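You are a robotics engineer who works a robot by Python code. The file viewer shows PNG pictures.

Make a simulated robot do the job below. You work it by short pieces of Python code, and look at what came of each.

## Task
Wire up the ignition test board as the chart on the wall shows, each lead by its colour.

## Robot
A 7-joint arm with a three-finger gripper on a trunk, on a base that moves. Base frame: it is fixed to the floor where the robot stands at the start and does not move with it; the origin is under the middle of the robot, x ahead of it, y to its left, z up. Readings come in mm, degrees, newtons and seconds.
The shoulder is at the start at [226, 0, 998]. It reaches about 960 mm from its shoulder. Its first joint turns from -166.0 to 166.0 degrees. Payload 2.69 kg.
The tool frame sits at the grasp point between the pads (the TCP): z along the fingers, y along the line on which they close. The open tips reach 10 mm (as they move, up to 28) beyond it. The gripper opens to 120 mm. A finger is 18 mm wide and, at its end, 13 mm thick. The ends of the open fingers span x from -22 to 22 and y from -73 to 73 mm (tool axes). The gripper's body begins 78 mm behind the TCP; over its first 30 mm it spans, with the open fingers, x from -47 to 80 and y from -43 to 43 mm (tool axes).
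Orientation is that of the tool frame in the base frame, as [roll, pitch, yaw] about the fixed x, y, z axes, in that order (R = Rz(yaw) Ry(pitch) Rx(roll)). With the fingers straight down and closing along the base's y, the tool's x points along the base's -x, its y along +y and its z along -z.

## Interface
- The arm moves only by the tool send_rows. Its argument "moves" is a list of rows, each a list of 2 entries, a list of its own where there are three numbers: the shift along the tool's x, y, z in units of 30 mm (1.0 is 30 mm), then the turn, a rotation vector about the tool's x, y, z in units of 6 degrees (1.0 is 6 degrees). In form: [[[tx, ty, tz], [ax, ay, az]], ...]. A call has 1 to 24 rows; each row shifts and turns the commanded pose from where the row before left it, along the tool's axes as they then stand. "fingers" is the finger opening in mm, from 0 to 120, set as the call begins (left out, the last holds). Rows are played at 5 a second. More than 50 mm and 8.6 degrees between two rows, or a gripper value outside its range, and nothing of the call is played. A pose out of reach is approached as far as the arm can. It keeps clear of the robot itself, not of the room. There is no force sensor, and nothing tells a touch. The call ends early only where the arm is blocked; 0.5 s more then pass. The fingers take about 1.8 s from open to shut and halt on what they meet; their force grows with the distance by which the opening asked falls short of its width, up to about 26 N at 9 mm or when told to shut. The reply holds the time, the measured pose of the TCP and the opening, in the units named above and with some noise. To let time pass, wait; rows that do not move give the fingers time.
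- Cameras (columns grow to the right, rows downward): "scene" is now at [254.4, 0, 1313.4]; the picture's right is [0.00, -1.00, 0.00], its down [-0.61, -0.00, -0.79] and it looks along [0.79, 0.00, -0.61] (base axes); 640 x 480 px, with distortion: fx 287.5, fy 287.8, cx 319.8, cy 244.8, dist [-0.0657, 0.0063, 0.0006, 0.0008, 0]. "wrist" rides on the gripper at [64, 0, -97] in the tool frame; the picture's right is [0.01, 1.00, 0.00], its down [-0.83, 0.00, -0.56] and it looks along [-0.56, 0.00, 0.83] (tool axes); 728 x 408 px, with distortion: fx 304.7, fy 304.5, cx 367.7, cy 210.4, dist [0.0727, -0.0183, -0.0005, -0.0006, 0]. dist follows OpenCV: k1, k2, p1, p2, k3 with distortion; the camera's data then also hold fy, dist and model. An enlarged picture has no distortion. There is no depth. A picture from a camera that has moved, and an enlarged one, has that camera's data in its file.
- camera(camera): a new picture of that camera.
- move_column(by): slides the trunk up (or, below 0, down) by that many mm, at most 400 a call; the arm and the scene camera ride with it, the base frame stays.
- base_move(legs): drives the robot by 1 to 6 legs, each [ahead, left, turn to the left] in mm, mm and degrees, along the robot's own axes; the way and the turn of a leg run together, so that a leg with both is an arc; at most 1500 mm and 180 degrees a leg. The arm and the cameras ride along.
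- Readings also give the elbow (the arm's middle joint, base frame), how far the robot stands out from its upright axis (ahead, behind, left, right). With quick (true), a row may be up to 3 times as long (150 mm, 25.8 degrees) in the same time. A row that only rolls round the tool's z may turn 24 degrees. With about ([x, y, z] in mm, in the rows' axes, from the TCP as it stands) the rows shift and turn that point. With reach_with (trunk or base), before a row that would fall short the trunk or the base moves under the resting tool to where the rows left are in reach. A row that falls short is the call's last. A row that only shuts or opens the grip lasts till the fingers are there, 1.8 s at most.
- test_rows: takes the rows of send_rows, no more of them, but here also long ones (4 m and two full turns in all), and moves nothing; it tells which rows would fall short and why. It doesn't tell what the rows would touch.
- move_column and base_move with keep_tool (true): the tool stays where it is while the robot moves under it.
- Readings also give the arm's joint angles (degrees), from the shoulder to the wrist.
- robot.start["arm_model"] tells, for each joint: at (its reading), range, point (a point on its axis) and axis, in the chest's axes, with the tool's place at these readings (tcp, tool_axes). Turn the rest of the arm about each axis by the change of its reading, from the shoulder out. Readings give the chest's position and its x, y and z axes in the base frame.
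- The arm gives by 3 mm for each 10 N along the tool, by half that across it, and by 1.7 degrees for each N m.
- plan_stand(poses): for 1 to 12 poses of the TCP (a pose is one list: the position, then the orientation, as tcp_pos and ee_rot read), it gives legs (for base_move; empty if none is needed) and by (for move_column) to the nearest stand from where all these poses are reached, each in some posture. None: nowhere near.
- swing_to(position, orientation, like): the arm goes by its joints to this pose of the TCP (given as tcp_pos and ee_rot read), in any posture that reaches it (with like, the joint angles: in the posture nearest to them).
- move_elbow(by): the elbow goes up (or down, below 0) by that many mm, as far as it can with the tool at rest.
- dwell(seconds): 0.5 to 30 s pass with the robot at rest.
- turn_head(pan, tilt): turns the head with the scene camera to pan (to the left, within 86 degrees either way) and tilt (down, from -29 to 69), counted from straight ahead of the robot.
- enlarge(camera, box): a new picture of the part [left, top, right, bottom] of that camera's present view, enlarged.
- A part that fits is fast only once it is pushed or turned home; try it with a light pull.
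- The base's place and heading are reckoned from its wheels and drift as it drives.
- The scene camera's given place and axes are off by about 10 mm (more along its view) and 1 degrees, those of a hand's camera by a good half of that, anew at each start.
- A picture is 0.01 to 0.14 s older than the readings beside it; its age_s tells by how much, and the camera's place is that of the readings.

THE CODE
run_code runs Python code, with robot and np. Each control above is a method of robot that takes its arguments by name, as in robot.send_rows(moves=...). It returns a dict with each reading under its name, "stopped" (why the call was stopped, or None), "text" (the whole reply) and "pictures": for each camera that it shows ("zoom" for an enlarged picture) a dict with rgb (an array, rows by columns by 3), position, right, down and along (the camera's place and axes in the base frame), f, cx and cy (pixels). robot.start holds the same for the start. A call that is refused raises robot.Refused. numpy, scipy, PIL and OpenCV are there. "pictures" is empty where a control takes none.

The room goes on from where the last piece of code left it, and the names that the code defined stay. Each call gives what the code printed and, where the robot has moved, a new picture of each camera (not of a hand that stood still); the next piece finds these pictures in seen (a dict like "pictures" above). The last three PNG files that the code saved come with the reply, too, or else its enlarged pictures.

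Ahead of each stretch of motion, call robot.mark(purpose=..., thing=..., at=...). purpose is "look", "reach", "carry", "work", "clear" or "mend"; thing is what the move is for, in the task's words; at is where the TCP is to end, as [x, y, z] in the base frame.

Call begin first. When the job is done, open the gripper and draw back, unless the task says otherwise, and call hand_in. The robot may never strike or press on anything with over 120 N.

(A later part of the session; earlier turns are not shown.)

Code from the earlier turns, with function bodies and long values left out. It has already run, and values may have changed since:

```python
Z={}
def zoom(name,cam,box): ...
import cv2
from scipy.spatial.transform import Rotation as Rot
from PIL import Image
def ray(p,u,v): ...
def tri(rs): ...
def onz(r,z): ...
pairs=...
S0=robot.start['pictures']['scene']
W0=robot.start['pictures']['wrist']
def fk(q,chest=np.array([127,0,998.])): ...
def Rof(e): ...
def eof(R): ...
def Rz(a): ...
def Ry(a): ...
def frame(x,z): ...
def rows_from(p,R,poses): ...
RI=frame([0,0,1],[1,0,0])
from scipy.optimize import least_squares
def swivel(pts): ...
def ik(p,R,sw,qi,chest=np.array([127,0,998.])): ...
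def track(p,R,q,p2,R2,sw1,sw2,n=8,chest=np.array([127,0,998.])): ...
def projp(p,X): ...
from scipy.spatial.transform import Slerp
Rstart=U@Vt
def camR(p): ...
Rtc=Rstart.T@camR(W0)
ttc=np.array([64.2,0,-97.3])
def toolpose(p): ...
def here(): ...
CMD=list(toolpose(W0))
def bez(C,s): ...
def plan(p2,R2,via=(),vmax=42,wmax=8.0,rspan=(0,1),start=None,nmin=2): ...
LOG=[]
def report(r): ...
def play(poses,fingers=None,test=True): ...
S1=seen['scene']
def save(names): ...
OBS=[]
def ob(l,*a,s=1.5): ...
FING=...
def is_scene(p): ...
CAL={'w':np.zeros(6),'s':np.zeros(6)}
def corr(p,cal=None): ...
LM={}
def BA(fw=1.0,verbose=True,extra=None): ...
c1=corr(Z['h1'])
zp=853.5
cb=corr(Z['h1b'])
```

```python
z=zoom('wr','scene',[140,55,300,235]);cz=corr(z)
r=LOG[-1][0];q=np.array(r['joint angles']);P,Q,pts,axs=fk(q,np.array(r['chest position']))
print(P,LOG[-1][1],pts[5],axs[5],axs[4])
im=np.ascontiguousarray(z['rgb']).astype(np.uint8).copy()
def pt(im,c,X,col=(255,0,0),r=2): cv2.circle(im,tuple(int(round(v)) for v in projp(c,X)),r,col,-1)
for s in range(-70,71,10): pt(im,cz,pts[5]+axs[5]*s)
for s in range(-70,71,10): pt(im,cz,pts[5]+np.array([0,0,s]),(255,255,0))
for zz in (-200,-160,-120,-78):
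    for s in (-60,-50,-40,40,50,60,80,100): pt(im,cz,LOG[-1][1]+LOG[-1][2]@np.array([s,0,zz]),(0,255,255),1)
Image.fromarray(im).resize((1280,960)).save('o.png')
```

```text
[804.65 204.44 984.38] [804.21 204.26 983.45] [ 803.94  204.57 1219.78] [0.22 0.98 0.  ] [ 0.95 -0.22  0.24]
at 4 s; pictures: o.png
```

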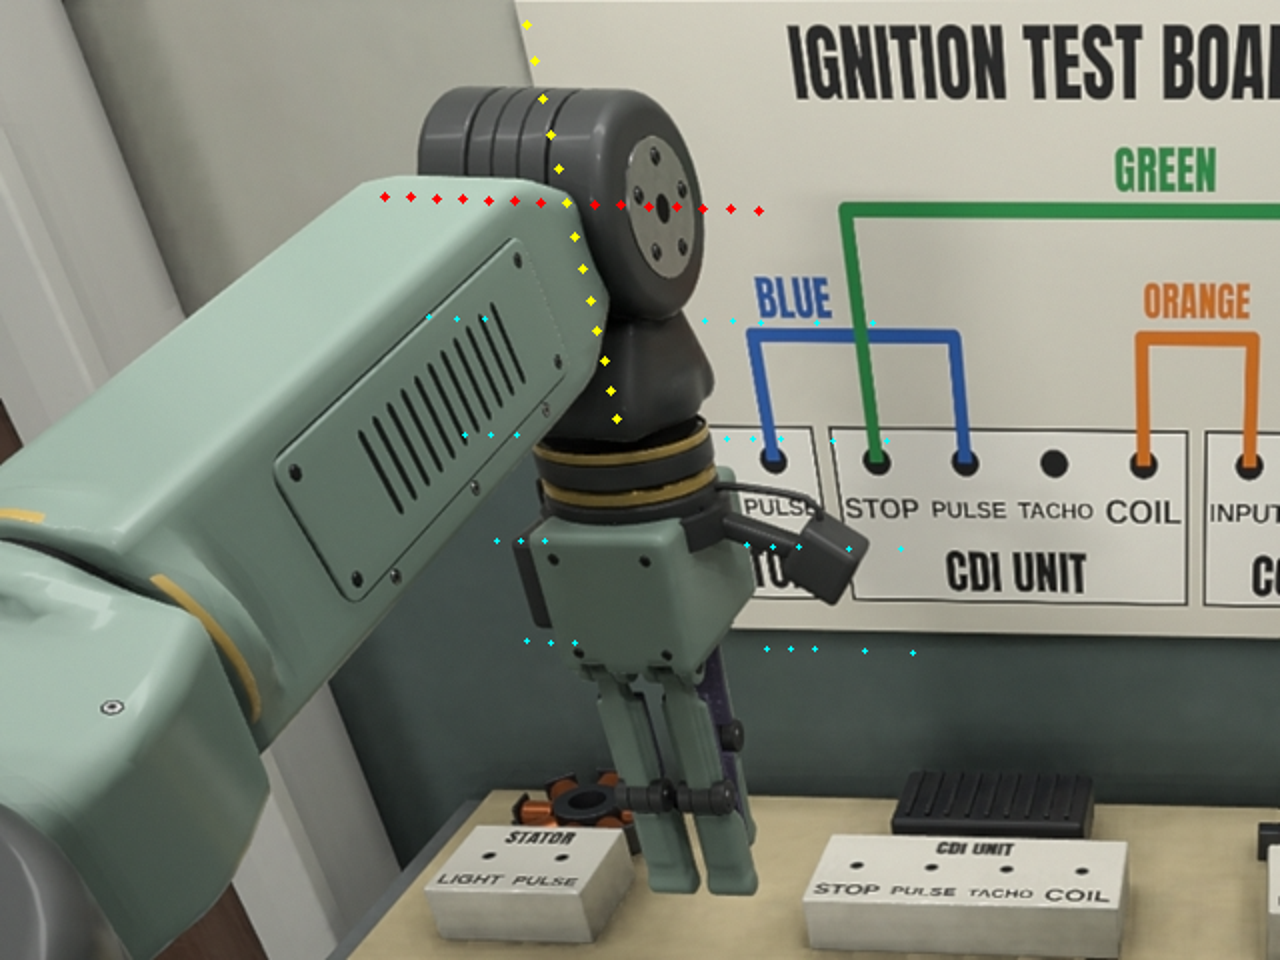

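```python
def err():
    p,R=LOG[-1][1:];return p-CMD[0],R@CMD[1].T
def goto(p,R,fingers=None,comp=True,test=True,**kw):
    p=np.array(p,float)
    if comp:
        e,E=err();p=p-e;R=E.T@R
    return play(plan(p,R,**kw),fingers,test)
d=np.array([0.083,0.9966,0]);Rg=frame(-d,[0,0,-1])
front=np.array([816.3,236.3,853.5])
g=front-24.5*d;g[2]=897
r=goto(g,Rg,vmax=25)
zoom('h2','wrist',[287,105,447,225]);save(['h2'])
```

```text
t 5.1 stop None tcp [816.54 212.01 895.61] read [815.3, 211.1, 898.1] cmd-err [ 1.49 -0.62 -2.94] rot-err [-0.37  0.28 -0.01] gap 27.5 q [-53.5, 103.3, 88.1, 65.9, 78.4, 97.4, 81.0] elbow [463.1, 260.7, 1080.9] chest z 998.4
at 5 s; pictures: scene, wrist, h2.png
```

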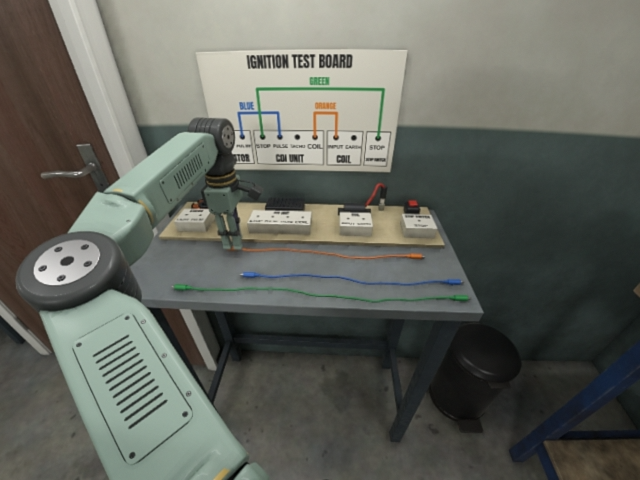

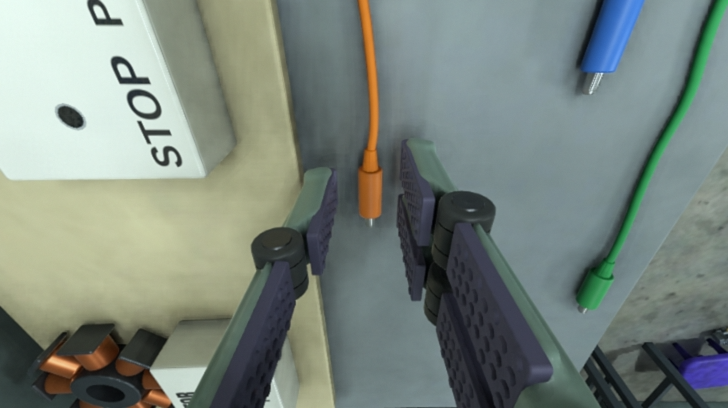

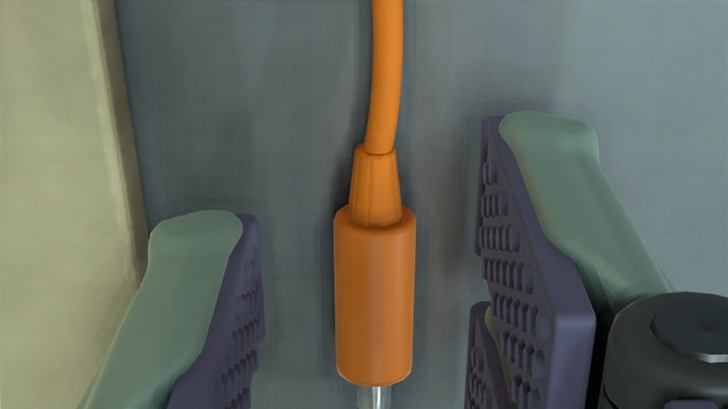

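```python
print(toolpose(Z['h2'])[0],here()[0])
zoom('h2','wrist',[287,130,447,240]);zoom('h2b','wrist',[0,60,240,200]);zoom('h2c','wrist',[520,40,700,330])
save(['h2','h2b','h2c']);print(here()[0])
```

```text
[816.54 212.01 895.61] [816.54 212.01 895.61]
[816.54 212.01 895.61]
at 5 s; pictures: h2.png, h2b.png, h2c.png
```

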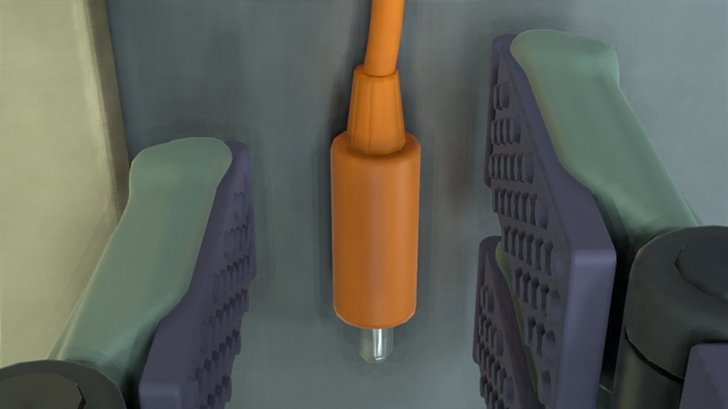

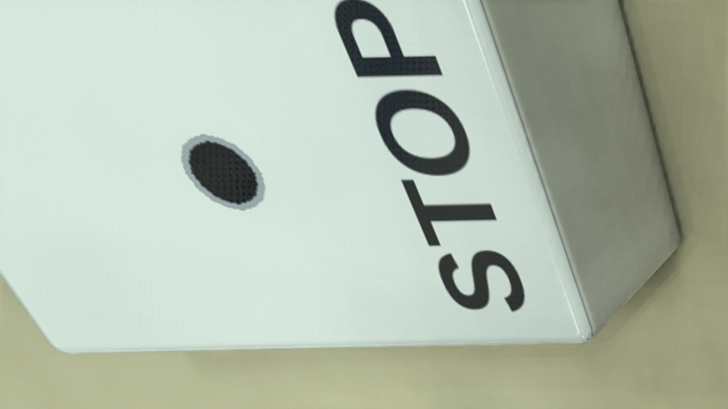

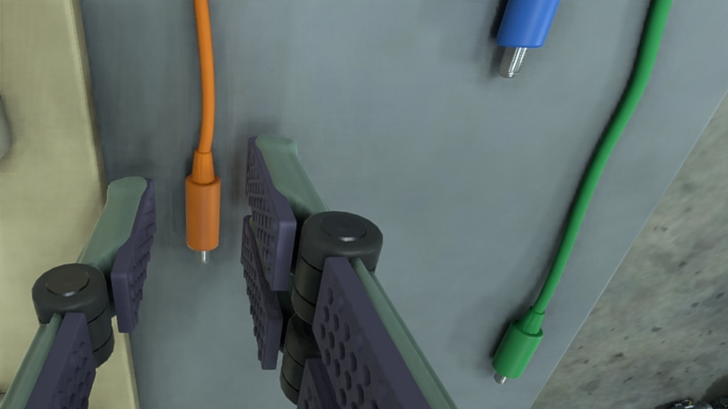

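```python
ob('cdi_stop','h2b',223,172,s=1);ob('cdiFL','h2b',588,343,s=2);ob('cdiBL','h2b',59,353,s=2.5)
ob('oLtip','h2',376,361,s=2.5);ob('bLtip','h2c',507,77,s=2);ob('gLtip','h2c',499,383,s=2)
ob('oLrel','h1',358,43,'h2',376,72,s=1.5)
BA()
for nm,pts_ in {'h1':[(359,113),(361.5,266),(322,190),(398,190)],'h2':[(376,150),(374,309),(332,230),(418,230)]}.items():
    c_=corr(Z[nm]);print([onz(ray(c_,*uv),LM['oLrel'][2]) for uv in pts_])
p,R=here();print(R.T@(LM['oLtip']-p),R.T@(LM['oLrel']-p))
```

```text
cost 12.1 w [ 0.49 -4.72  1.79  0.31 -0.44 -0.02] +- [0.32 0.86 1.31 0.08 0.08 0.13] s [-3.25  7.47  3.77 -0.34  0.04 -0.1 ] zt [ 9.29 27.13] [1.48 1.68]
  stopsw [ 886.1  -259.73  890.91] [2.38 1.14 1.74]
  earth [ 892.44 -112.55  890.92] [1.91 0.8  1.73]
  cdi_coil [899.64  48.58 890.9 ] [1.53 0.82 1.73]
  tacho [901.62  88.85 890.91] [1.47 0.84 1.73]
  cdi_pulse [902.44 128.6  891.07] [0.86 0.65 1.72]
  cdi_stop [904.73 168.52 890.92] [0.72 0.53 1.68]
  gR [ 650.88 -294.08  851.36] [1.79 1.39 1.86]
  bR [ 697.94 -296.56  851.34] [1.94 1.43 1.86]
  oR [ 786.41 -233.07  851.33] [2.22 1.31 1.86]
  boardFR [ 820.75 -313.43  860.73] [19.5  10.9  16.74]
  cdiFL [872.69 191.76 890.93] [0.58 0.61 1.72]
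  cdiBL [937.85 188.25 890.76] [1.14 0.71 1.73]
  oLtip [817.95 246.57 851.47] [0.39 0.79 1.82]
  oL [816.01 224.48 851.37] [0.44 0.67 1.84]
  bLtip [721.28 184.64 851.28] [0.79 0.56 1.79]
  gLtip [681.83 328.38 851.15] [0.75 0.91 1.75]
  input [894.42 -72.23 890.92] [1.8  0.78 1.73]
  oLrel [814.38 201.75 849.72] [0.34 1.08 3.12]
[array([815.08, 212.52, 849.72]), array([817.15, 238.34, 849.72]), array([822.25, 224.69, 849.72]), array([810.02, 225.56, 849.72])]
[array([815.31, 212.93, 849.72]), array([817.45, 238.72, 849.72]), array([822.39, 224.87, 849.72]), array([810.28, 225.8 , 849.72])]
[-34.77   1.02  43.99] [10.19  1.   45.95]
at 5 s; pictures: none, as the robot has not moved
```

```python
r=goto([815.3,213.2,872.6],Rg,vmax=12)
zoom('h3','wrist',[287,150,447,260]);save(['h3'])
p,R=here();print(R.T@(LM['oLtip']-p),R.T@(np.array([817.4,237.6,851])-p))
```

```text
t 6.1 stop None tcp [813.55 213.66 876.75] read [814.9, 214.9, 877.7] cmd-err [-0.26 -0.16  1.22] rot-err [-0.07  0.05 -0.21] gap 27.3 q [-54.8, 101.9, 88.9, 68.6, 79.7, 95.2, 80.4] elbow [456.3, 267.3, 1072.8] chest z 997.4
[-33.03  -1.45  25.47] [-24.04  -1.67  25.89]
at 6 s; pictures: scene, wrist, h3.png
```

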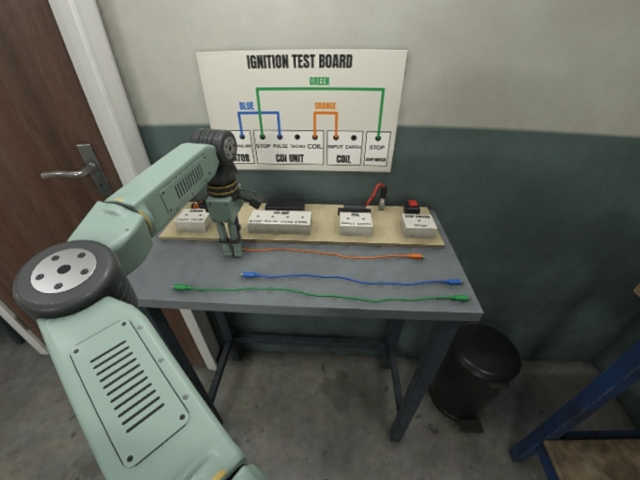

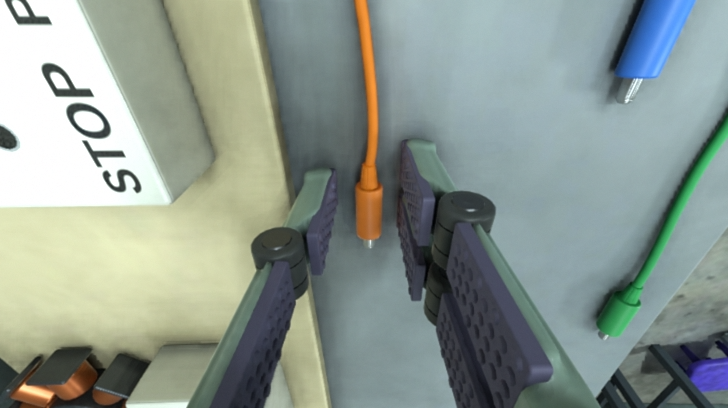

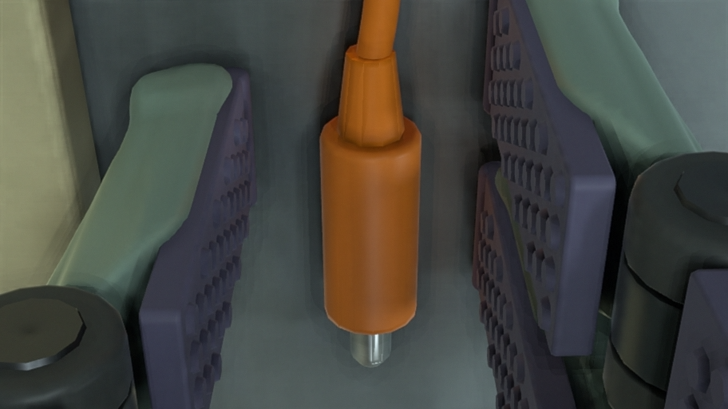

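```python
for r,p,R in LOG:
    P,Q,_,_=fk(np.array(r['joint angles']),np.array(r['chest position']))
    print('cam',p,'read',r['tcp_pos'],'fk',P,'chest',r['chest position'],r['robot x, y, heading'],'rot cam',eof(R),'read',r['ee_rot'],'fk',eof(Q), 'scene',r['pictures']['scene']['position'],r['pictures']['scene']['along']*100)
print(CMD[0],eof(CMD[1]))
zoom('h3b','wrist',[0,80,240,220]);zoom('h3c','wrist',[520,60,700,350]);save(['h3b','h3c'])
```

```text
Traceback (most recent call last):
  File "code19", line 3, in <module>
    print('cam',p,'read',r['tcp_pos'],'fk',P,'chest',r['chest position'],r['robot x, y, heading'],'rot cam',eof(R),'read',r['ee_rot'],'fk',eof(Q), 'scene',r['pictures']['scene']['position'],r['pictures']['scene']['along']*100)
                                                                                                                                                           ~~~~~~~~~~~~~^^^^^^^^^
KeyError: 'scene'
at 6 s; pictures: none, as the robot has not moved
```

```python
for r,p,R in LOG:
    P,Q,_,_=fk(np.array(r['joint angles']),np.array(r['chest position']))
    print('cam',p,'read',r['tcp_pos'],'fk',P,'chest',r['chest position'],r['robot x, y, heading'],'rot cam',eof(R),'read',r['ee_rot'],'fk',eof(Q),list(r['pictures']))
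print(CMD[0],eof(CMD[1]),seen['scene']['position'],S1['position'])
zoom('h3b','wrist',[0,80,240,220]);zoom('h3c','wrist',[520,60,700,350]);save(['h3b','h3c'])
```

```text
cam [804.21 204.26 983.45] read [803.2, 203.6, 984.0] fk [804.65 204.44 984.38] chest [126.8, 0.1, 998.5] [1.3, 0.6, 0.0] rot cam [-179.83   -0.13  -94.5 ] read [-179.7, -0.1, -94.4] fk [-179.84   -0.01  -94.31] []
cam [816.54 212.01 895.61] read [815.3, 211.1, 898.1] fk [817.04 211.72 898.28] chest [127.1, 0.1, 998.4] [1.3, 0.6, 0.0] rot cam [179.57  -0.26 -94.56] read [179.6, -0.1, -94.4] fk [179.66  -0.11 -94.35] []
cam [813.55 213.66 876.75] read [814.9, 214.9, 877.7] fk [813.51 213.18 876.77] chest [125.6, -0.3, 997.4] [1.3, 0.6, 0.0] rot cam [-179.79    0.31  -94.96] read [-179.9, 0.4, -94.8] fk [-179.82    0.38  -94.78] []
[813.81 213.82 875.54] [-179.75    0.39  -94.75] [ 253.9   -0.2 1314.1] [ 254.2    0.  1313.9]
at 6 s; pictures: h3b.png, h3c.png
```

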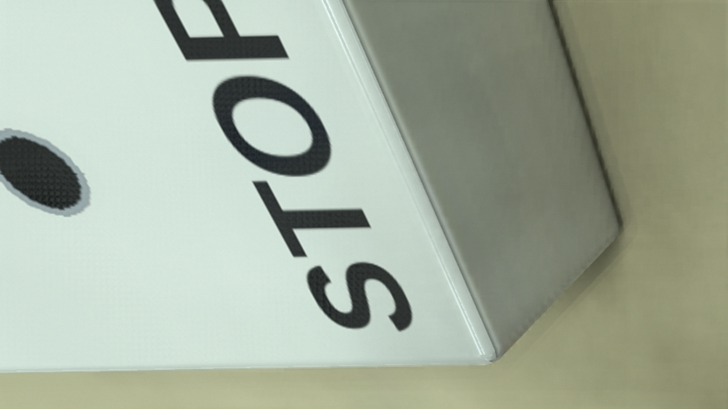

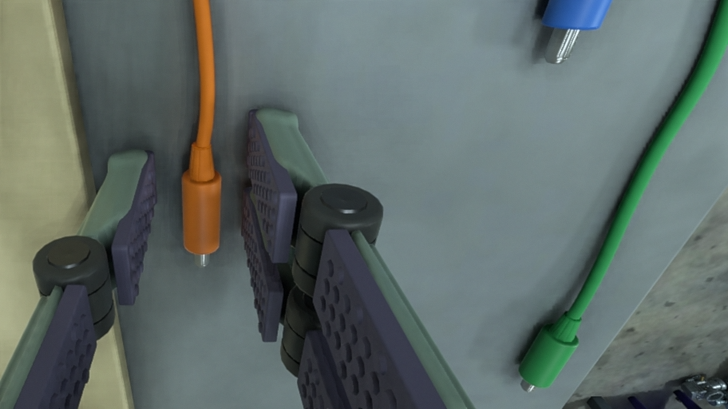

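```python
CH0=np.array([127,0,998.])
def fuse(r,p,R,cmd=None):
    P,Q,_,_=fk(np.array(r['joint angles']),CH0)
    Ps=[p,np.array(r['tcp_pos']),P];Rs=[R,Rof(r['ee_rot']),Q]
    return np.mean(Ps,0),Rot.from_matrix(Rs).mean().as_matrix()
VIEW={}  # key: camera position tuple -> fused tool pose
def vkey(p): return tuple(np.round(p['position'],1))
def addview(w,p,R): VIEW[vkey(w)]=[p,R]
addview(W0,np.array([490,-91.3,1152.4]),Rstart)
for nm,(r,p,R) in zip(['h1','h2','h3'],LOG): addview(Z[nm],*fuse(r,p,R))
DV={}
def toolof(p,dv=None):
    k=vkey(p);P,R=VIEW[k];d=(DV if dv is None else dv).get(k,np.zeros(6))
    return P+d[:3],Rot.from_rotvec(np.radians(d[3:])).as_matrix()@R
def camtool(cal=None):
    c=(cal or CAL)['w'];return ttc+Rtc@c[:3],Rtc@Rot.from_rotvec(np.radians(c[3:])).as_matrix()
def intool(p,cal=None):
    t,Q=camtool(cal);q=dict(p);q['position']=t;q['right'],q['down'],q['along']=Q.T;return q
def corr(p,cal=None,dv=None):
    cal=cal or CAL;q=dict(p)
    if is_scene(p):
        c=cal['s'];R=camR(S0);R2=R@Rot.from_rotvec(np.radians(c[3:])).as_matrix();q['position']=np.array(S0['position'])+R@c[:3]
    else:
        P,R=toolof(p,dv);t,Q=camtool(cal);q['position']=P+R@t;R2=R@Q
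    q['right'],q['down'],q['along']=R2.T;return q
def BA(fw=1.0,verbose=True,extra=None):
    names=[n for n in dict.fromkeys(o[0] for o in OBS) if sum(o[0]==n for o in OBS)>=2]
    obs=[o for o in OBS if o[0] in names]
    X0=[LM[n] if n in LM else tri([ray(corr(Z[o[1]]),o[2],o[3]) for o in obs if o[0]==n])[0] for n in names]
    zs=list(dict.fromkeys([o[1] for o in obs]))
    vs=list(dict.fromkeys(vkey(Z[z]) for z in zs if not is_scene(Z[z])));nv=len(vs);o0=14+6*nv
    def f(x,det=False):
        cal={'w':x[:6],'s':x[6:12]};zt={'z120':x[12],'z28':x[13]};X=dict(zip(names,x[o0:].reshape(-1,3)))
        dv=dict(zip(vs,x[14:o0].reshape(-1,6)))
        C={z:corr(Z[z],cal,dv) for z in zs};CF={z:intool(Z[z],cal) for z in ('fl','fr','h1f')}
        r=[(projp(C[z],X[l])-[u,v])/s for l,z,u,v,s in obs]
        for z,t,u,v in FING: r.append((projp(CF[z],np.array([t[0],t[1],zt[t[2]]]))-[u,v])/5*fw)
        if det: return r
        pr=[x[:3]/[4,4,5],x[3:6]/0.45,x[6:9]/[6,6,10],x[9:12]/0.8,[(x[12]-10)/1.5*1,(x[13]-27)/3],(x[14:o0].reshape(-1,6)/[.6,.6,.6,.08,.08,.08]).ravel()]
        so=[X[n][2] for n in ('stopsw','earth','input','cdi_coil','tacho','cdi_pulse','cdi_stop','cdiFL','cdiBL','statP') if n in X]
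        pr.append((np.array(so)-np.mean(so))/0.4)
        so=[X[n][2] for n in ('oL','oLtip','bLtip','gLtip','oR','bR','gR','oLrel') if n in X]
        pr.append((np.array(so)-np.mean(so))/0.6)
        if extra: pr.append(extra(X))
        return np.concatenate(r+pr)
    s=least_squares(f,np.r_[CAL['w'],CAL['s'],10,27,np.ravel([DV.get(v,np.zeros(6)) for v in vs]),np.ravel(X0)],loss='soft_l1',max_nfev=30)
    x=s.x;CAL['w']=x[:6];CAL['s']=x[6:12];LM.update(zip(names,x[o0:].reshape(-1,3)));DV.update(zip(vs,x[14:o0].reshape(-1,6)))
    sd=np.sqrt(np.diag(np.linalg.inv(s.jac.T@s.jac)))
    print('cost',round(s.cost,1),'w',x[:6],'+-',sd[:6],'s',x[6:12],'zt',x[12:14],sd[12:14])
    if verbose:
        for i,n in enumerate(names): print(' ',n,LM[n],sd[o0+3*i:o0+3+3*i])
        for v in vs: print('  view',VIEW[v][0],DV[v])
    for o,r in zip(obs+FING,f(x,True)):
        if np.abs(r).max()>2: print('  big',o,r)
ob('cdi_stop','h3b',39,172,s=2);ob('cdiFL','h3b',495,362,s=2)
ob('oLtip','h3',370,366,s=2.5);ob('bLtip','h3c',553,62,s=2);ob('gLtip','h3c',526,391,s=2);ob('oLrel','h3',371,56)
BA()
p,R=toolof(Z['h3']);print(R.T@(LM['oLtip']-p),R.T@(LM['oLrel']-p))
ct=intool(Z['h3'])
for zz in (22,24,26,28): print(zz,[onz(ray(ct,*uv),zz) for uv in [(371,139),(370,312),(322,225),(419,225)]])
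```

```text
cost 12.4 w [-0.09 -4.39  1.88  0.47 -0.21  0.34] +- [0.43 0.91 1.31 0.15 0.14 0.19] s [-3.17  6.12  4.3  -0.48  0.01  0.23] zt [ 9.27 27.14] [1.48 1.67]
  stopsw [ 880.4  -257.57  891.68] [2.66 1.31 1.87]
  earth [ 888.3  -111.83  891.68] [2.06 0.93 1.87]
  cdi_coil [897.44  48.37 891.67] [1.61 0.94 1.87]
  tacho [899.86  88.56 891.68] [1.54 0.95 1.87]
  cdi_pulse [901.54 128.56 891.76] [1.04 0.79 1.85]
  cdi_stop [903.84 168.21 891.89] [0.94 0.74 1.82]
  gR [ 646.76 -290.43  853.61] [2.12 1.63 1.88]
  bR [ 693.18 -292.93  853.59] [2.33 1.66 1.88]
  oR [ 780.99 -230.45  853.59] [2.59 1.46 1.88]
  boardFR [ 812.94 -309.14  863.94] [18.93 10.59 16.4 ]
  cdiFL [871.99 191.56 891.58] [0.79 0.81 1.85]
  cdiBL [936.89 187.86 891.57] [1.27 0.89 1.86]
  oLtip [817.16 245.92 853.84] [0.57 0.96 1.86]
  oL [815.33 223.93 853.56] [0.61 0.82 1.85]
  bLtip [720.68 184.68 853.44] [0.82 0.69 1.81]
  gLtip [681.78 328.5  853.44] [0.83 1.04 1.76]
  input [890.54 -71.79 891.68] [1.93 0.91 1.87]
  oLrel [813.41 200.81 853.63] [0.51 0.72 1.86]
  view [ 490.   -91.3 1152.4] [-0.01 -0.09 -0.12 -0.01  0.02 -0.01]
  view [804.09 204.07 983.78] [ 0.23  0.43  0.24  0.02 -0.    0.  ]
  view [816.26 211.58 897.2 ] [-0.57  0.22 -0.06  0.01  0.   -0.05]
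  view [814.45 214.01 877.28] [ 0.23 -0.84 -0.01 -0.02  0.    0.06]
[-32.7    0.34  23.63] [12.57  0.31 23.56]
22 [array([ 2.67,  0.38, 22.  ]), array([-22.67,   0.32,  22.  ]), array([-9.29, -5.56, 22.  ]), array([-9.28,  6.26, 22.  ])]
24 [array([ 1.56,  0.38, 24.  ]), array([-24.22,   0.32,  24.  ]), array([-10.61,  -5.66,  24.  ]), array([-10.6 ,   6.37,  24.  ])]
26 [array([ 0.45,  0.39, 26.  ]), array([-25.77,   0.33,  26.  ]), array([-11.93,  -5.75,  26.  ]), array([-11.92,   6.48,  26.  ])]
28 [array([-0.67,  0.4 , 28.  ]), array([-27.32,   0.34,  28.  ]), array([-13.25,  -5.85,  28.  ]), array([-13.24,   6.59,  28.  ])]
at 6 s; pictures: none, as the robot has not moved
```

```python
def report(r):
    w=r['pictures'].get('wrist') or robot.camera(camera='wrist')['pictures']['wrist']
    p,R=fuse(r,*toolpose(w));addview(w,p,R)
    print('t',r['t'],'stop',r['stopped'],'tcp',p,'cmd-err',p-CMD[0],'rot-err',np.degrees(Rot.from_matrix(R@CMD[1].T).as_rotvec()),'gap',r['finger_gap'],'q',r['joint angles'],'elbow',r['elbow'],'chest z',r['chest position'][2])
    LOG.append((r,p,R));return p,R
def grip(g):
    r=robot.send_rows(moves=[[[0,0,0],[0,0,0]]],fingers=g);report(r);return r
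play([(CMD[0]+[0,0,-1.5],CMD[1])],test=False)
grip(0)
zoom('h4','wrist',[287,150,447,260]);save(['h4'])
```

```text
t 6.4 stop None tcp [814.45 213.97 877.28] cmd-err [0.64 0.16 3.25] rot-err [-0.08  0.16 -0.1 ] gap 27.5 q [-54.7, 101.9, 88.9, 68.4, 79.6, 95.3, 80.5] elbow [458.0, 265.3, 1073.0] chest z 997.4
t 7.4 stop None tcp [812.66 213.47 876.17] cmd-err [-1.15 -0.34  2.13] rot-err [-0.2   0.29 -0.19] gap 12.0 q [-54.8, 101.8, 88.9, 68.5, 79.5, 95.3, 80.6] elbow [455.1, 266.9, 1074.4] chest z 997.3
at 7 s; pictures: scene, wrist, h4.png
```

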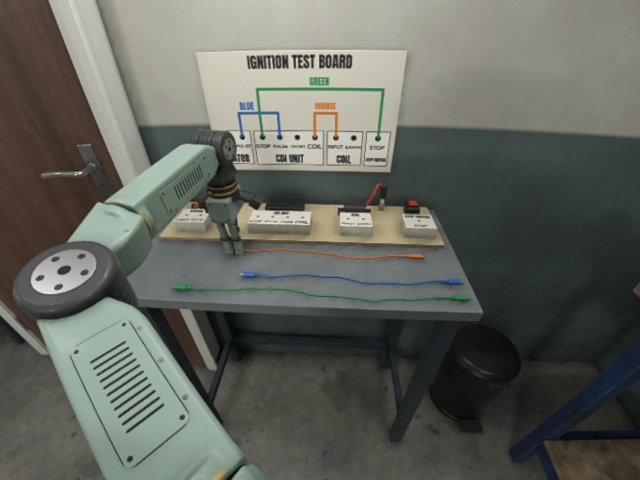

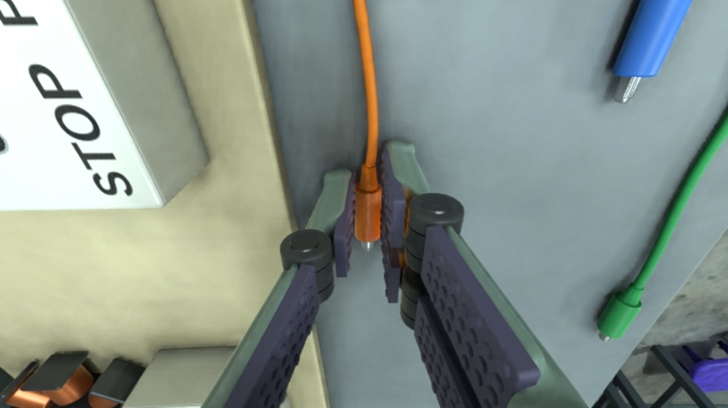

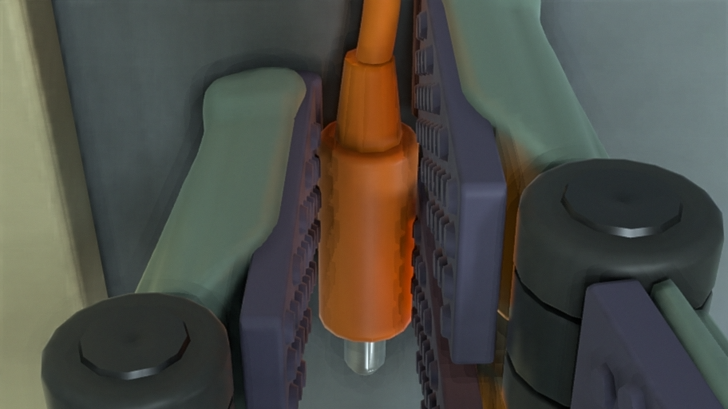

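```python
qn=np.array(LOG[-1][0]['joint angles']);print('swivel',swivel(fk(qn)[2]))
def RIns(yaw=-3,pitch=0): return Rz(yaw)@Ry(pitch)@RI
tip=np.array([-33.5,0.2,23.3])
Rt=RIns();pt_=LM['cdi_coil']+[0,0,30]-Rt@tip;print(pt_)
def lerp_path(qa,qb,n=12):
    return [fk(qa+(qb-qa)*s) for s in np.linspace(0,1,n+1)]
ql,_=ik(CMD[0]+[0,0,70],CMD[1],72,qn);print(ql)
for sw in (50,70):
    qb,c=ik(pt_,Rt,sw,np.array([-65,104,107,124,11,-59,65.]));print(sw,qb,c)
    for P,Q,pts,_ in lerp_path(ql,qb,8): print('   ',P,'tip',P+Q@tip,'z',Q[:,2],'x',Q[:,0],'elbow',pts[3])
    path=[(CMD[0]+[0,0,h],CMD[1]) for h in (15,40,70)]+[(P,Q) for P,Q,_,_ in lerp_path(ql,qb,18)[1:]]
    print(robot.test_rows(moves=rows_from(*CMD,path))['text'])
```

```text
swivel 84.18737786817353
[874.19  49.79 955.17]
[-53.03 113.21  96.52  63.72  66.79  94.43  84.46]
50 [-58.89 120.27 118.06 120.42  14.38 -55.84  42.95] 1.4366305259365435e-23
    [813.81 213.82 944.04] tip [816.5  247.37 920.97] z [ 0.    0.01 -1.  ] x [-0.08 -1.   -0.01] elbow [ 454.92  244.52 1136.19]
    [858.07 153.22 926.03] tip [865.59 183.38 899.6 ] z [ 0.22 -0.13 -0.97] x [-0.08 -0.99  0.12] elbow [ 450.7   246.34 1139.8 ]
    [889.15  91.32 919.64] tip [900.36 116.8  889.79] z [ 0.39 -0.28 -0.87] x [-0.07 -0.96  0.28] elbow [ 446.39  248.11 1143.4 ]
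    [908.27  37.28 923.12] tip [922.12  57.11 890.26] z [ 0.54 -0.42 -0.73] x [-0.04 -0.88  0.47] elbow [ 441.99  249.82 1147.  ]
    [917.98  -1.28 933.12] tip [933.72  12.45 898.07] z [ 0.67 -0.49 -0.56] x [-0.01 -0.76  0.65] elbow [ 437.49  251.47 1150.61]
    [920.38 -19.39 945.08] tip [937.66 -11.6  908.94] z [ 0.78 -0.5  -0.38] x [ 0.02 -0.58  0.81] elbow [ 432.9   253.04 1154.23]
    [915.61 -15.36 954.37] tip [934.5  -12.56 918.31] z [ 0.88 -0.42 -0.22] x [ 0.05 -0.38  0.92] elbow [ 428.22  254.54 1157.85]
    [901.46   9.22 957.86] tip [922.35   8.73 922.81] z [ 0.96 -0.27 -0.09] x [ 0.04 -0.18  0.98] elbow [ 423.45  255.96 1161.49]
    [874.19  49.79 955.17] tip [897.44  48.37 921.67] z [ 1.   -0.05  0.  ] x [ 0. -0.  1.] elbow [ 418.58  257.29 1165.14]
every row is in reach
70 [-65.81 104.15 105.41 120.42  11.93 -51.84  63.9 ] 6.378985588201819e-18
    [813.81 213.82 944.04] tip [816.5  247.37 920.97] z [ 0.    0.01 -1.  ] x [-0.08 -1.   -0.01] elbow [ 454.92  244.52 1136.19]
    [855.17 151.92 919.04] tip [863.82 180.76 891.5 ] z [ 0.21 -0.17 -0.96] x [-0.12 -0.98  0.15] elbow [ 449.64  253.21 1128.96]
    [884.31  88.65 911.6 ] tip [897.63 111.52 880.55] z [ 0.38 -0.36 -0.85] x [-0.14 -0.93  0.33] elbow [ 443.95  261.67 1121.68]
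    [902.64  34.41 919.12] tip [919.43  50.79 885.72] z [ 0.53 -0.51 -0.68] x [-0.14 -0.84  0.52] elbow [ 437.86  269.88 1114.33]
    [912.6   -2.67 935.86] tip [931.86   7.45 901.34] z [ 0.65 -0.58 -0.48] x [-0.12 -0.71  0.69] elbow [ 431.4   277.83 1106.94]
    [915.92 -18.19 954.19] tip [936.93 -13.4  919.53] z [ 0.77 -0.57 -0.28] x [-0.09 -0.54  0.84] elbow [ 424.56  285.49 1099.49]
    [912.41 -11.9  966.48] tip [934.66 -10.99 932.28] z [ 0.88 -0.46 -0.12] x [-0.06 -0.35  0.93] elbow [ 417.37  292.84 1092.  ]
    [899.73  12.74 967.31] tip [922.78  11.55 933.66] z [ 0.96 -0.28 -0.03] x [-0.02 -0.17  0.99] elbow [ 409.84  299.88 1084.47]
    [874.19  49.79 955.17] tip [897.44  48.37 921.67] z [ 1.   -0.05  0.  ] x [ 0. -0.  1.] elbow [ 401.99  306.57 1076.91]
every row is in reach
at 7 s; pictures: scene, wrist
```

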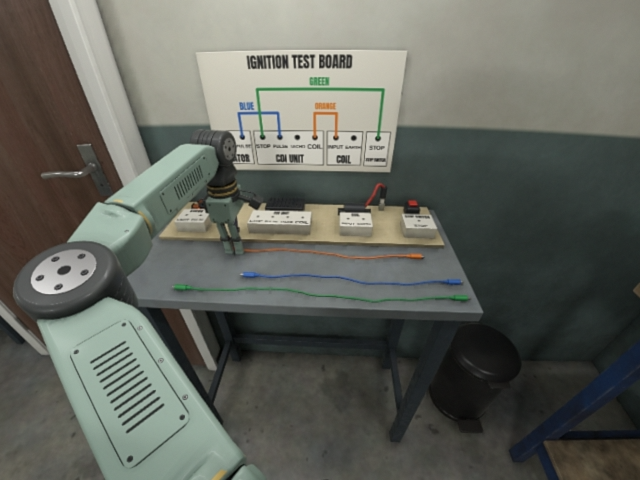

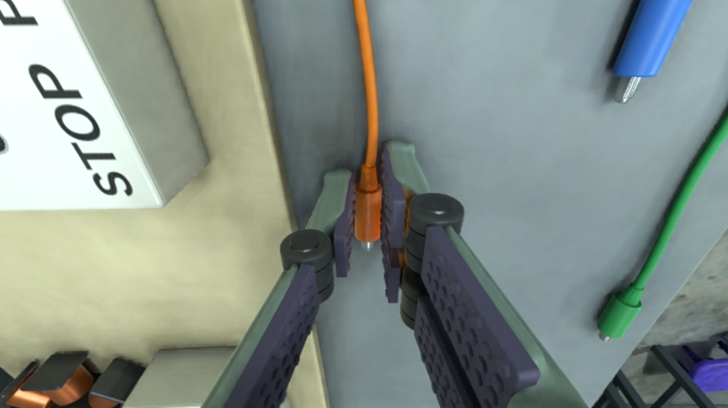

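```python
HULL=np.array([[x,y,z] for x in(-22,22) for y in(-22,22) for z in(28,)]+[[-34,0,23]]+[[x,y,z] for x in(-47,80) for y in(-43,43) for z in(-78,-135)])
def wrist_path(qa,qb,C,fw,swa=None,swb=None,n=40):
    """TCP on Bezier C; wrist joints blended by fw(s); returns dense poses and joints"""
    swa=swivel(fk(qa)[2]) if swa is None else swa;swb=swivel(fk(qb)[2]) if swb is None else swb
    q=qa.copy();out=[];qs=[]
    for s in np.linspace(0,1,n+1):
        p=bez(C,s);sw=swa+(swb-swa)*s;f=fw(s);qw=qa[4:]+(qb[4:]-qa[4:])*f
        def g(x):
            P,Q,pts,_=fk(np.r_[x,qw]);return np.r_[(P-p)/5,(swivel(pts)-sw)*.3]
        q=np.r_[least_squares(g,q[:4]).x,qw];out.append((p,fk(q)[1]));qs.append(q)
    return out,np.array(qs)
def retime(dense,qs=None,vmax=42,wmax=7.8,qmax=11):
    Ps=np.array([p for p,_ in dense]);Rs=Rot.from_matrix([R for _,R in dense])
    dc=np.maximum(np.linalg.norm(np.diff(Ps,axis=0),axis=1)/vmax,np.degrees((Rs[1:]*Rs[:-1].inv()).magnitude())/wmax)+1e-9
    if qs is not None: dc=np.maximum(dc,np.abs(np.diff(qs,axis=0)).max(1)/qmax)
    c=np.r_[0,np.cumsum(dc)];n=int(np.ceil(c[-1]+1.6));w=np.ones(n)
    if n>=4: w[0]=w[-1]=0.4;w[1]=w[-2]=0.8
    t=np.minimum(np.cumsum(w)/w.sum()*c[-1],c[-1]);sl=Slerp(c,Rs)
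    return [(np.array([np.interp(ti,c,Ps[:,k]) for k in range(3)]),sl(ti).as_matrix()) for ti in t]
def sstep(a,b): return lambda s:(lambda u:u*u*(3-2*u))(np.clip((s-a)/(b-a),0,1))
def show(ps):
    for P,Q in ps:
        H=P+HULL@Q.T;i=H[:,2].argmin()
        print('  ',P.round(0),'z',Q[:,2],'x',Q[:,0],'low',H[i].round(0),'bodylow',H[5:][H[5:,2].argmin()].round(0))
qa,_=ik(CMD[0],CMD[1],swivel(fk(qn)[2]),qn)
pt_=LM['cdi_coil']+[-6,0,38]-Rt@tip
qb,_=ik(pt_,Rt,72,np.array([-65,104,107,124,11,-59,65.]))
C=[CMD[0],CMD[0]+[-5,0,120],np.array([800,120,1000.]),pt_+[-40,10,30],pt_]
dense,qs=wrist_path(qa,qb,C,sstep(0.08,1.0))
ps=retime(dense,qs);print(len(ps));show(ps);print(qs[::4].round(0))
print(robot.test_rows(moves=rows_from(*CMD,ps[:24]))['text'])
```

```text
21
   [813. 213. 890.] z [ 0.03  0.02 -1.  ] x [-0.1  -1.   -0.03] low [790. 194. 861.] bodylow [761. 136. 965.]
   [811. 207. 922.] z [ 0.08  0.05 -1.  ] x [-0.13 -0.99 -0.06] low [789. 189. 891.] bodylow [752. 129. 991.]
   [810. 195. 947.] z [ 0.19  0.   -0.98] x [-0.16 -0.99 -0.03] low [791. 177. 914.] bodylow [ 741.  122. 1012.]
   [810. 184. 959.] z [ 0.3  -0.07 -0.95] x [-0.17 -0.99  0.03] low [801. 207. 925.] bodylow [ 754.  243. 1019.]
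   [810. 175. 968.] z [ 0.38 -0.16 -0.91] x [-0.17 -0.98  0.1 ] low [804. 194. 931.] bodylow [ 749.  238. 1017.]
   [810. 166. 974.] z [ 0.46 -0.24 -0.85] x [-0.17 -0.97  0.18] low [807. 182. 935.] bodylow [ 744.  232. 1011.]
   [811. 157. 978.] z [ 0.53 -0.31 -0.79] x [-0.16 -0.95  0.27] low [811. 169. 938.] bodylow [ 741.  225. 1003.]
   [811. 149. 981.] z [ 0.59 -0.38 -0.71] x [-0.15 -0.92  0.36] low [814. 156. 940.] bodylow [738. 217. 994.]
   [812. 141. 984.] z [ 0.64 -0.43 -0.63] x [-0.14 -0.88  0.45] low [817. 144. 942.] bodylow [737. 208. 985.]
   [814. 134. 986.] z [ 0.69 -0.47 -0.55] x [-0.13 -0.83  0.54] low [820. 132. 945.] bodylow [735. 196. 975.]
   [815. 126. 987.] z [ 0.74 -0.5  -0.46] x [-0.13 -0.77  0.63] low [824. 120. 947.] bodylow [735. 184. 966.]
   [817. 119. 988.] z [ 0.78 -0.51 -0.37] x [-0.12 -0.7   0.71] low [827. 109. 949.] bodylow [735. 170. 958.]
   [819. 112. 989.] z [ 0.81 -0.5  -0.29] x [-0.1  -0.61  0.78] low [736. 154. 951.] bodylow [736. 154. 951.]
   [821. 105. 989.] z [ 0.85 -0.49 -0.21] x [-0.09 -0.53  0.85] low [737. 137. 944.] bodylow [737. 137. 944.]
   [824.  97. 988.] z [ 0.88 -0.45 -0.14] x [-0.08 -0.43  0.9 ] low [739. 119. 939.] bodylow [739. 119. 939.]
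   [827.  90. 987.] z [ 0.91 -0.4  -0.08] x [-0.07 -0.33  0.94] low [742. 100. 935.] bodylow [742. 100. 935.]
   [831.  82. 986.] z [ 0.94 -0.34 -0.03] x [-0.05 -0.24  0.97] low [746.  80. 933.] bodylow [746.  80. 933.]
   [837.  73. 983.] z [ 0.97 -0.26 -0.  ] x [-0.04 -0.14  0.99] low [752.  59. 931.] bodylow [752.  59. 931.]
   [845.  63. 979.] z [ 0.99 -0.17  0.01] x [-0.02 -0.06  1.  ] low [706.  46. 928.] bodylow [706.  46. 928.]
   [856.  55. 972.] z [ 1.   -0.08  0.01] x [-0.01 -0.    1.  ] low [719.  23. 923.] bodylow [719.  23. 923.]
   [868.  50. 963.] z [ 1.   -0.05 -0.  ] x [ 0. -0.  1.] low [793.  97. 916.] bodylow [793.  97. 916.]
[[-55. 102.  89.  69.  80.  95.  80.]
 [-57. 106.  87.  73.  80.  95.  80.]
 [-61. 108.  85.  79.  77.  88.  80.]
 [-70. 110.  83.  88.  70.  74.  78.]
 [-78. 109.  84.  96.  61.  54.  76.]
 [-84. 107.  87. 105.  50.  31.  74.]
 [-86. 104.  93. 113.  38.   7.  72.]
 [-84. 103.  97. 120.  28. -15.  70.]
 [-78. 102. 100. 123.  19. -34.  68.]
 [-72. 103. 102. 124.  13. -47.  67.]
 [-67. 103. 103. 122.  10. -52.  67.]]
every row is in reach
at 7 s; pictures: scene, wrist
```

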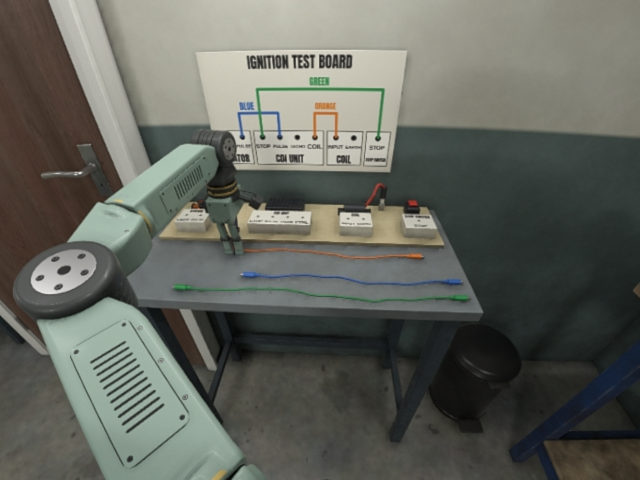

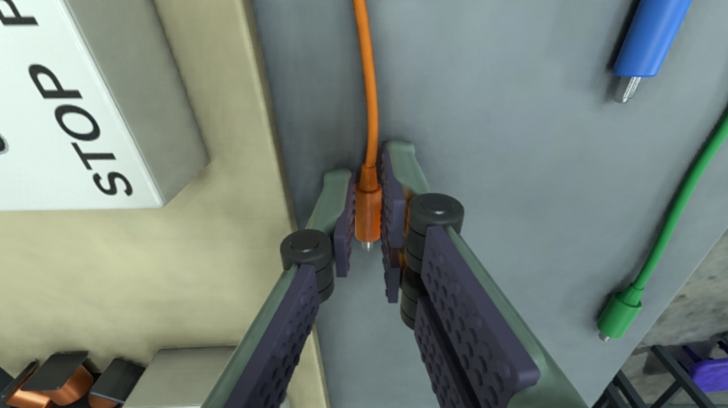

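```python
robot.mark(purpose='carry',thing='orange lead, left plug to CDI UNIT COIL',at=(LM['cdi_coil']-Rt@np.array([-24.5,0,23.3])).round(0).tolist())
r=play(ps)
zoom('i1','wrist',[287,190,447,330]);zoom('i1w','wrist',[150,150,600,408]);zoom('i1s','scene',[200,150,400,310]);save(['i1','i1w','i1s'])
```

```text
t 12.7 stop None tcp [869.13  50.37 963.57] cmd-err [0.94 0.58 0.39] rot-err [-0.1  -0.15 -0.1 ] gap 12.0 q [-65.5, 109.1, 107.1, 121.4, 11.8, -52.5, 58.8] elbow [400.7, 300.5, 1104.1] chest z 997.3
at 13 s; pictures: scene, wrist, i1.png, i1w.png, i1s.png
```

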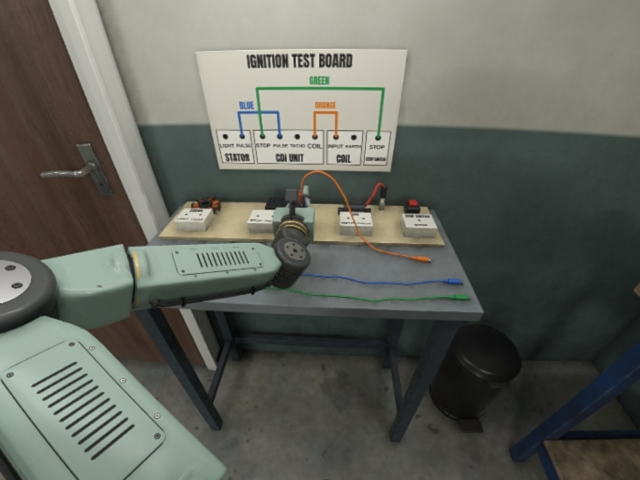

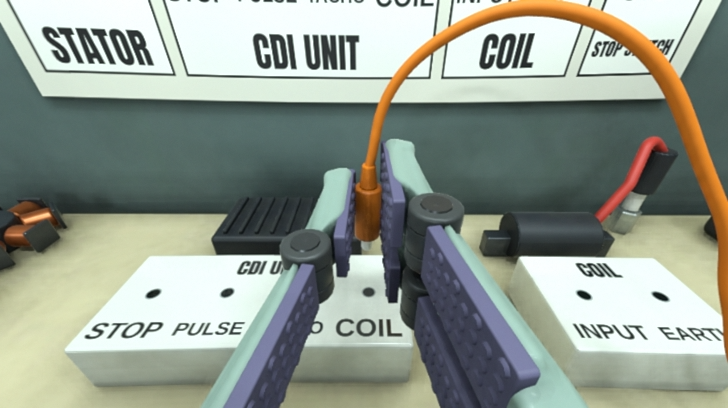

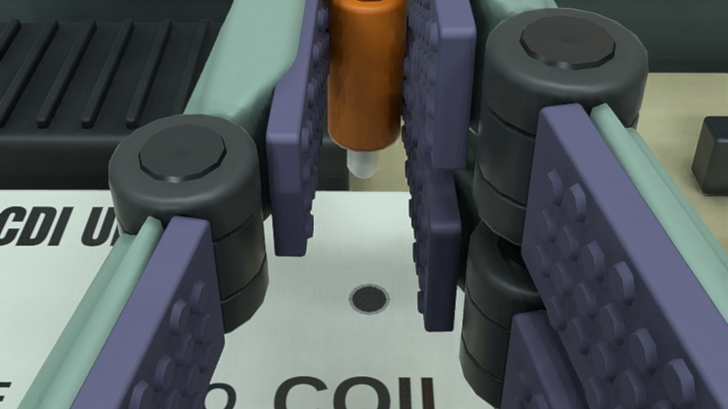

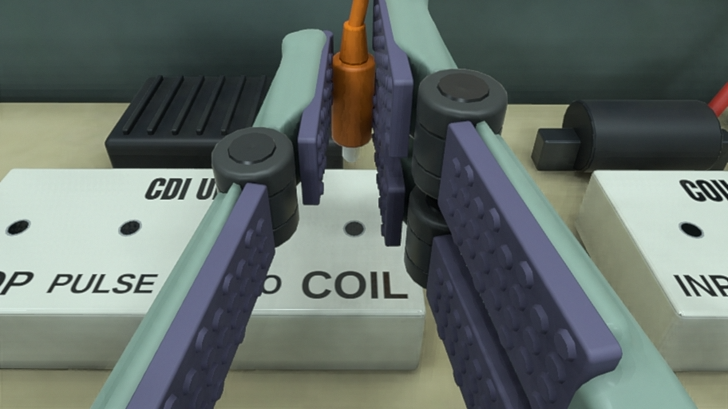

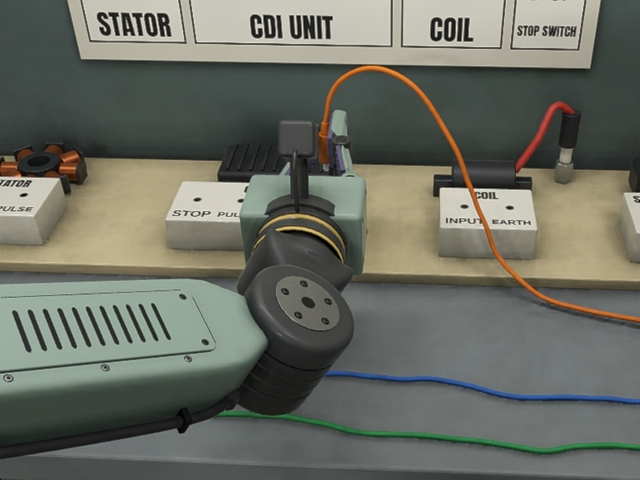

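```python
from scipy import ndimage as ndi
def hole(name,l,rad=None,X=None):
    z=Z[name];c=corr(z);X=LM[l] if X is None else X;uv=projp(c,X);g=np.asarray(z['rgb'],float).mean(2)
    rad=rad or int(9*z['f']/np.linalg.norm(X-c['position']))+3
    u0,v0=int(uv[0]),int(uv[1]);sub=g[max(v0-rad,0):v0+rad,max(u0-rad,0):u0+rad]
    th=(np.percentile(sub,80)+sub.min())/2
    lab,n=ndi.label(sub<th);best=None
    for i in range(1,n+1):
        m=ndi.binary_fill_holes(lab==i)
        if m.sum()<15: continue
        vv,uu=np.nonzero(m);cc=np.array([uu.mean()+max(u0-rad,0),vv.mean()+max(v0-rad,0)])
        if best is None or np.linalg.norm(cc-uv)<np.linalg.norm(best[0]-uv): best=(cc,m.sum())
    print(l,'pred',uv,'found',best);return best[0]
zoom('i1l','wrist',[120,255,260,335]);zoom('i1r','wrist',[550,255,690,335]);zoom('i1p','wrist',[307,170,427,260])
for nm,l in [('i1','cdi_coil'),('i1l','cdi_stop'),('i1l','cdi_pulse'),('i1r','input'),('i1r','earth')]:
    ob(l,nm,*hole(nm,l),s=1.5)
BA()
save(['i1p'])
```

```text
cdi_coil pred [368.39 307.23] found (array([368.68, 298.75]), np.int64(720))
Traceback (most recent call last):
  File "code26", line 16, in <module>
    ob(l,nm,*hole(nm,l),s=1.5)
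             ~~~~^^^^^^
  File "code26", line 3, in hole
    z=Z[name];c=corr(z);X=LM[l] if X is None else X;uv=projp(c,X);g=np.asarray(z['rgb'],float).mean(2)
                ~~~~^^^
  File "code21", line 24, in corr
    P,R=toolof(p,dv);t,Q=camtool(cal);q['position']=P+R@t;R2=R@Q
        ~~~~~~^^^^^^
  File "code21", line 13, in toolof
    k=vkey(p);P,R=VIEW[k];d=(DV if dv is None else dv).get(k,np.zeros(6))
                  ~~~~^^^
KeyError: (np.float64(770.9), np.float64(55.9), np.float64(1026.6))
at 14 s; pictures: 076_zoom.png, 077_zoom.png, 078_zoom.png
```

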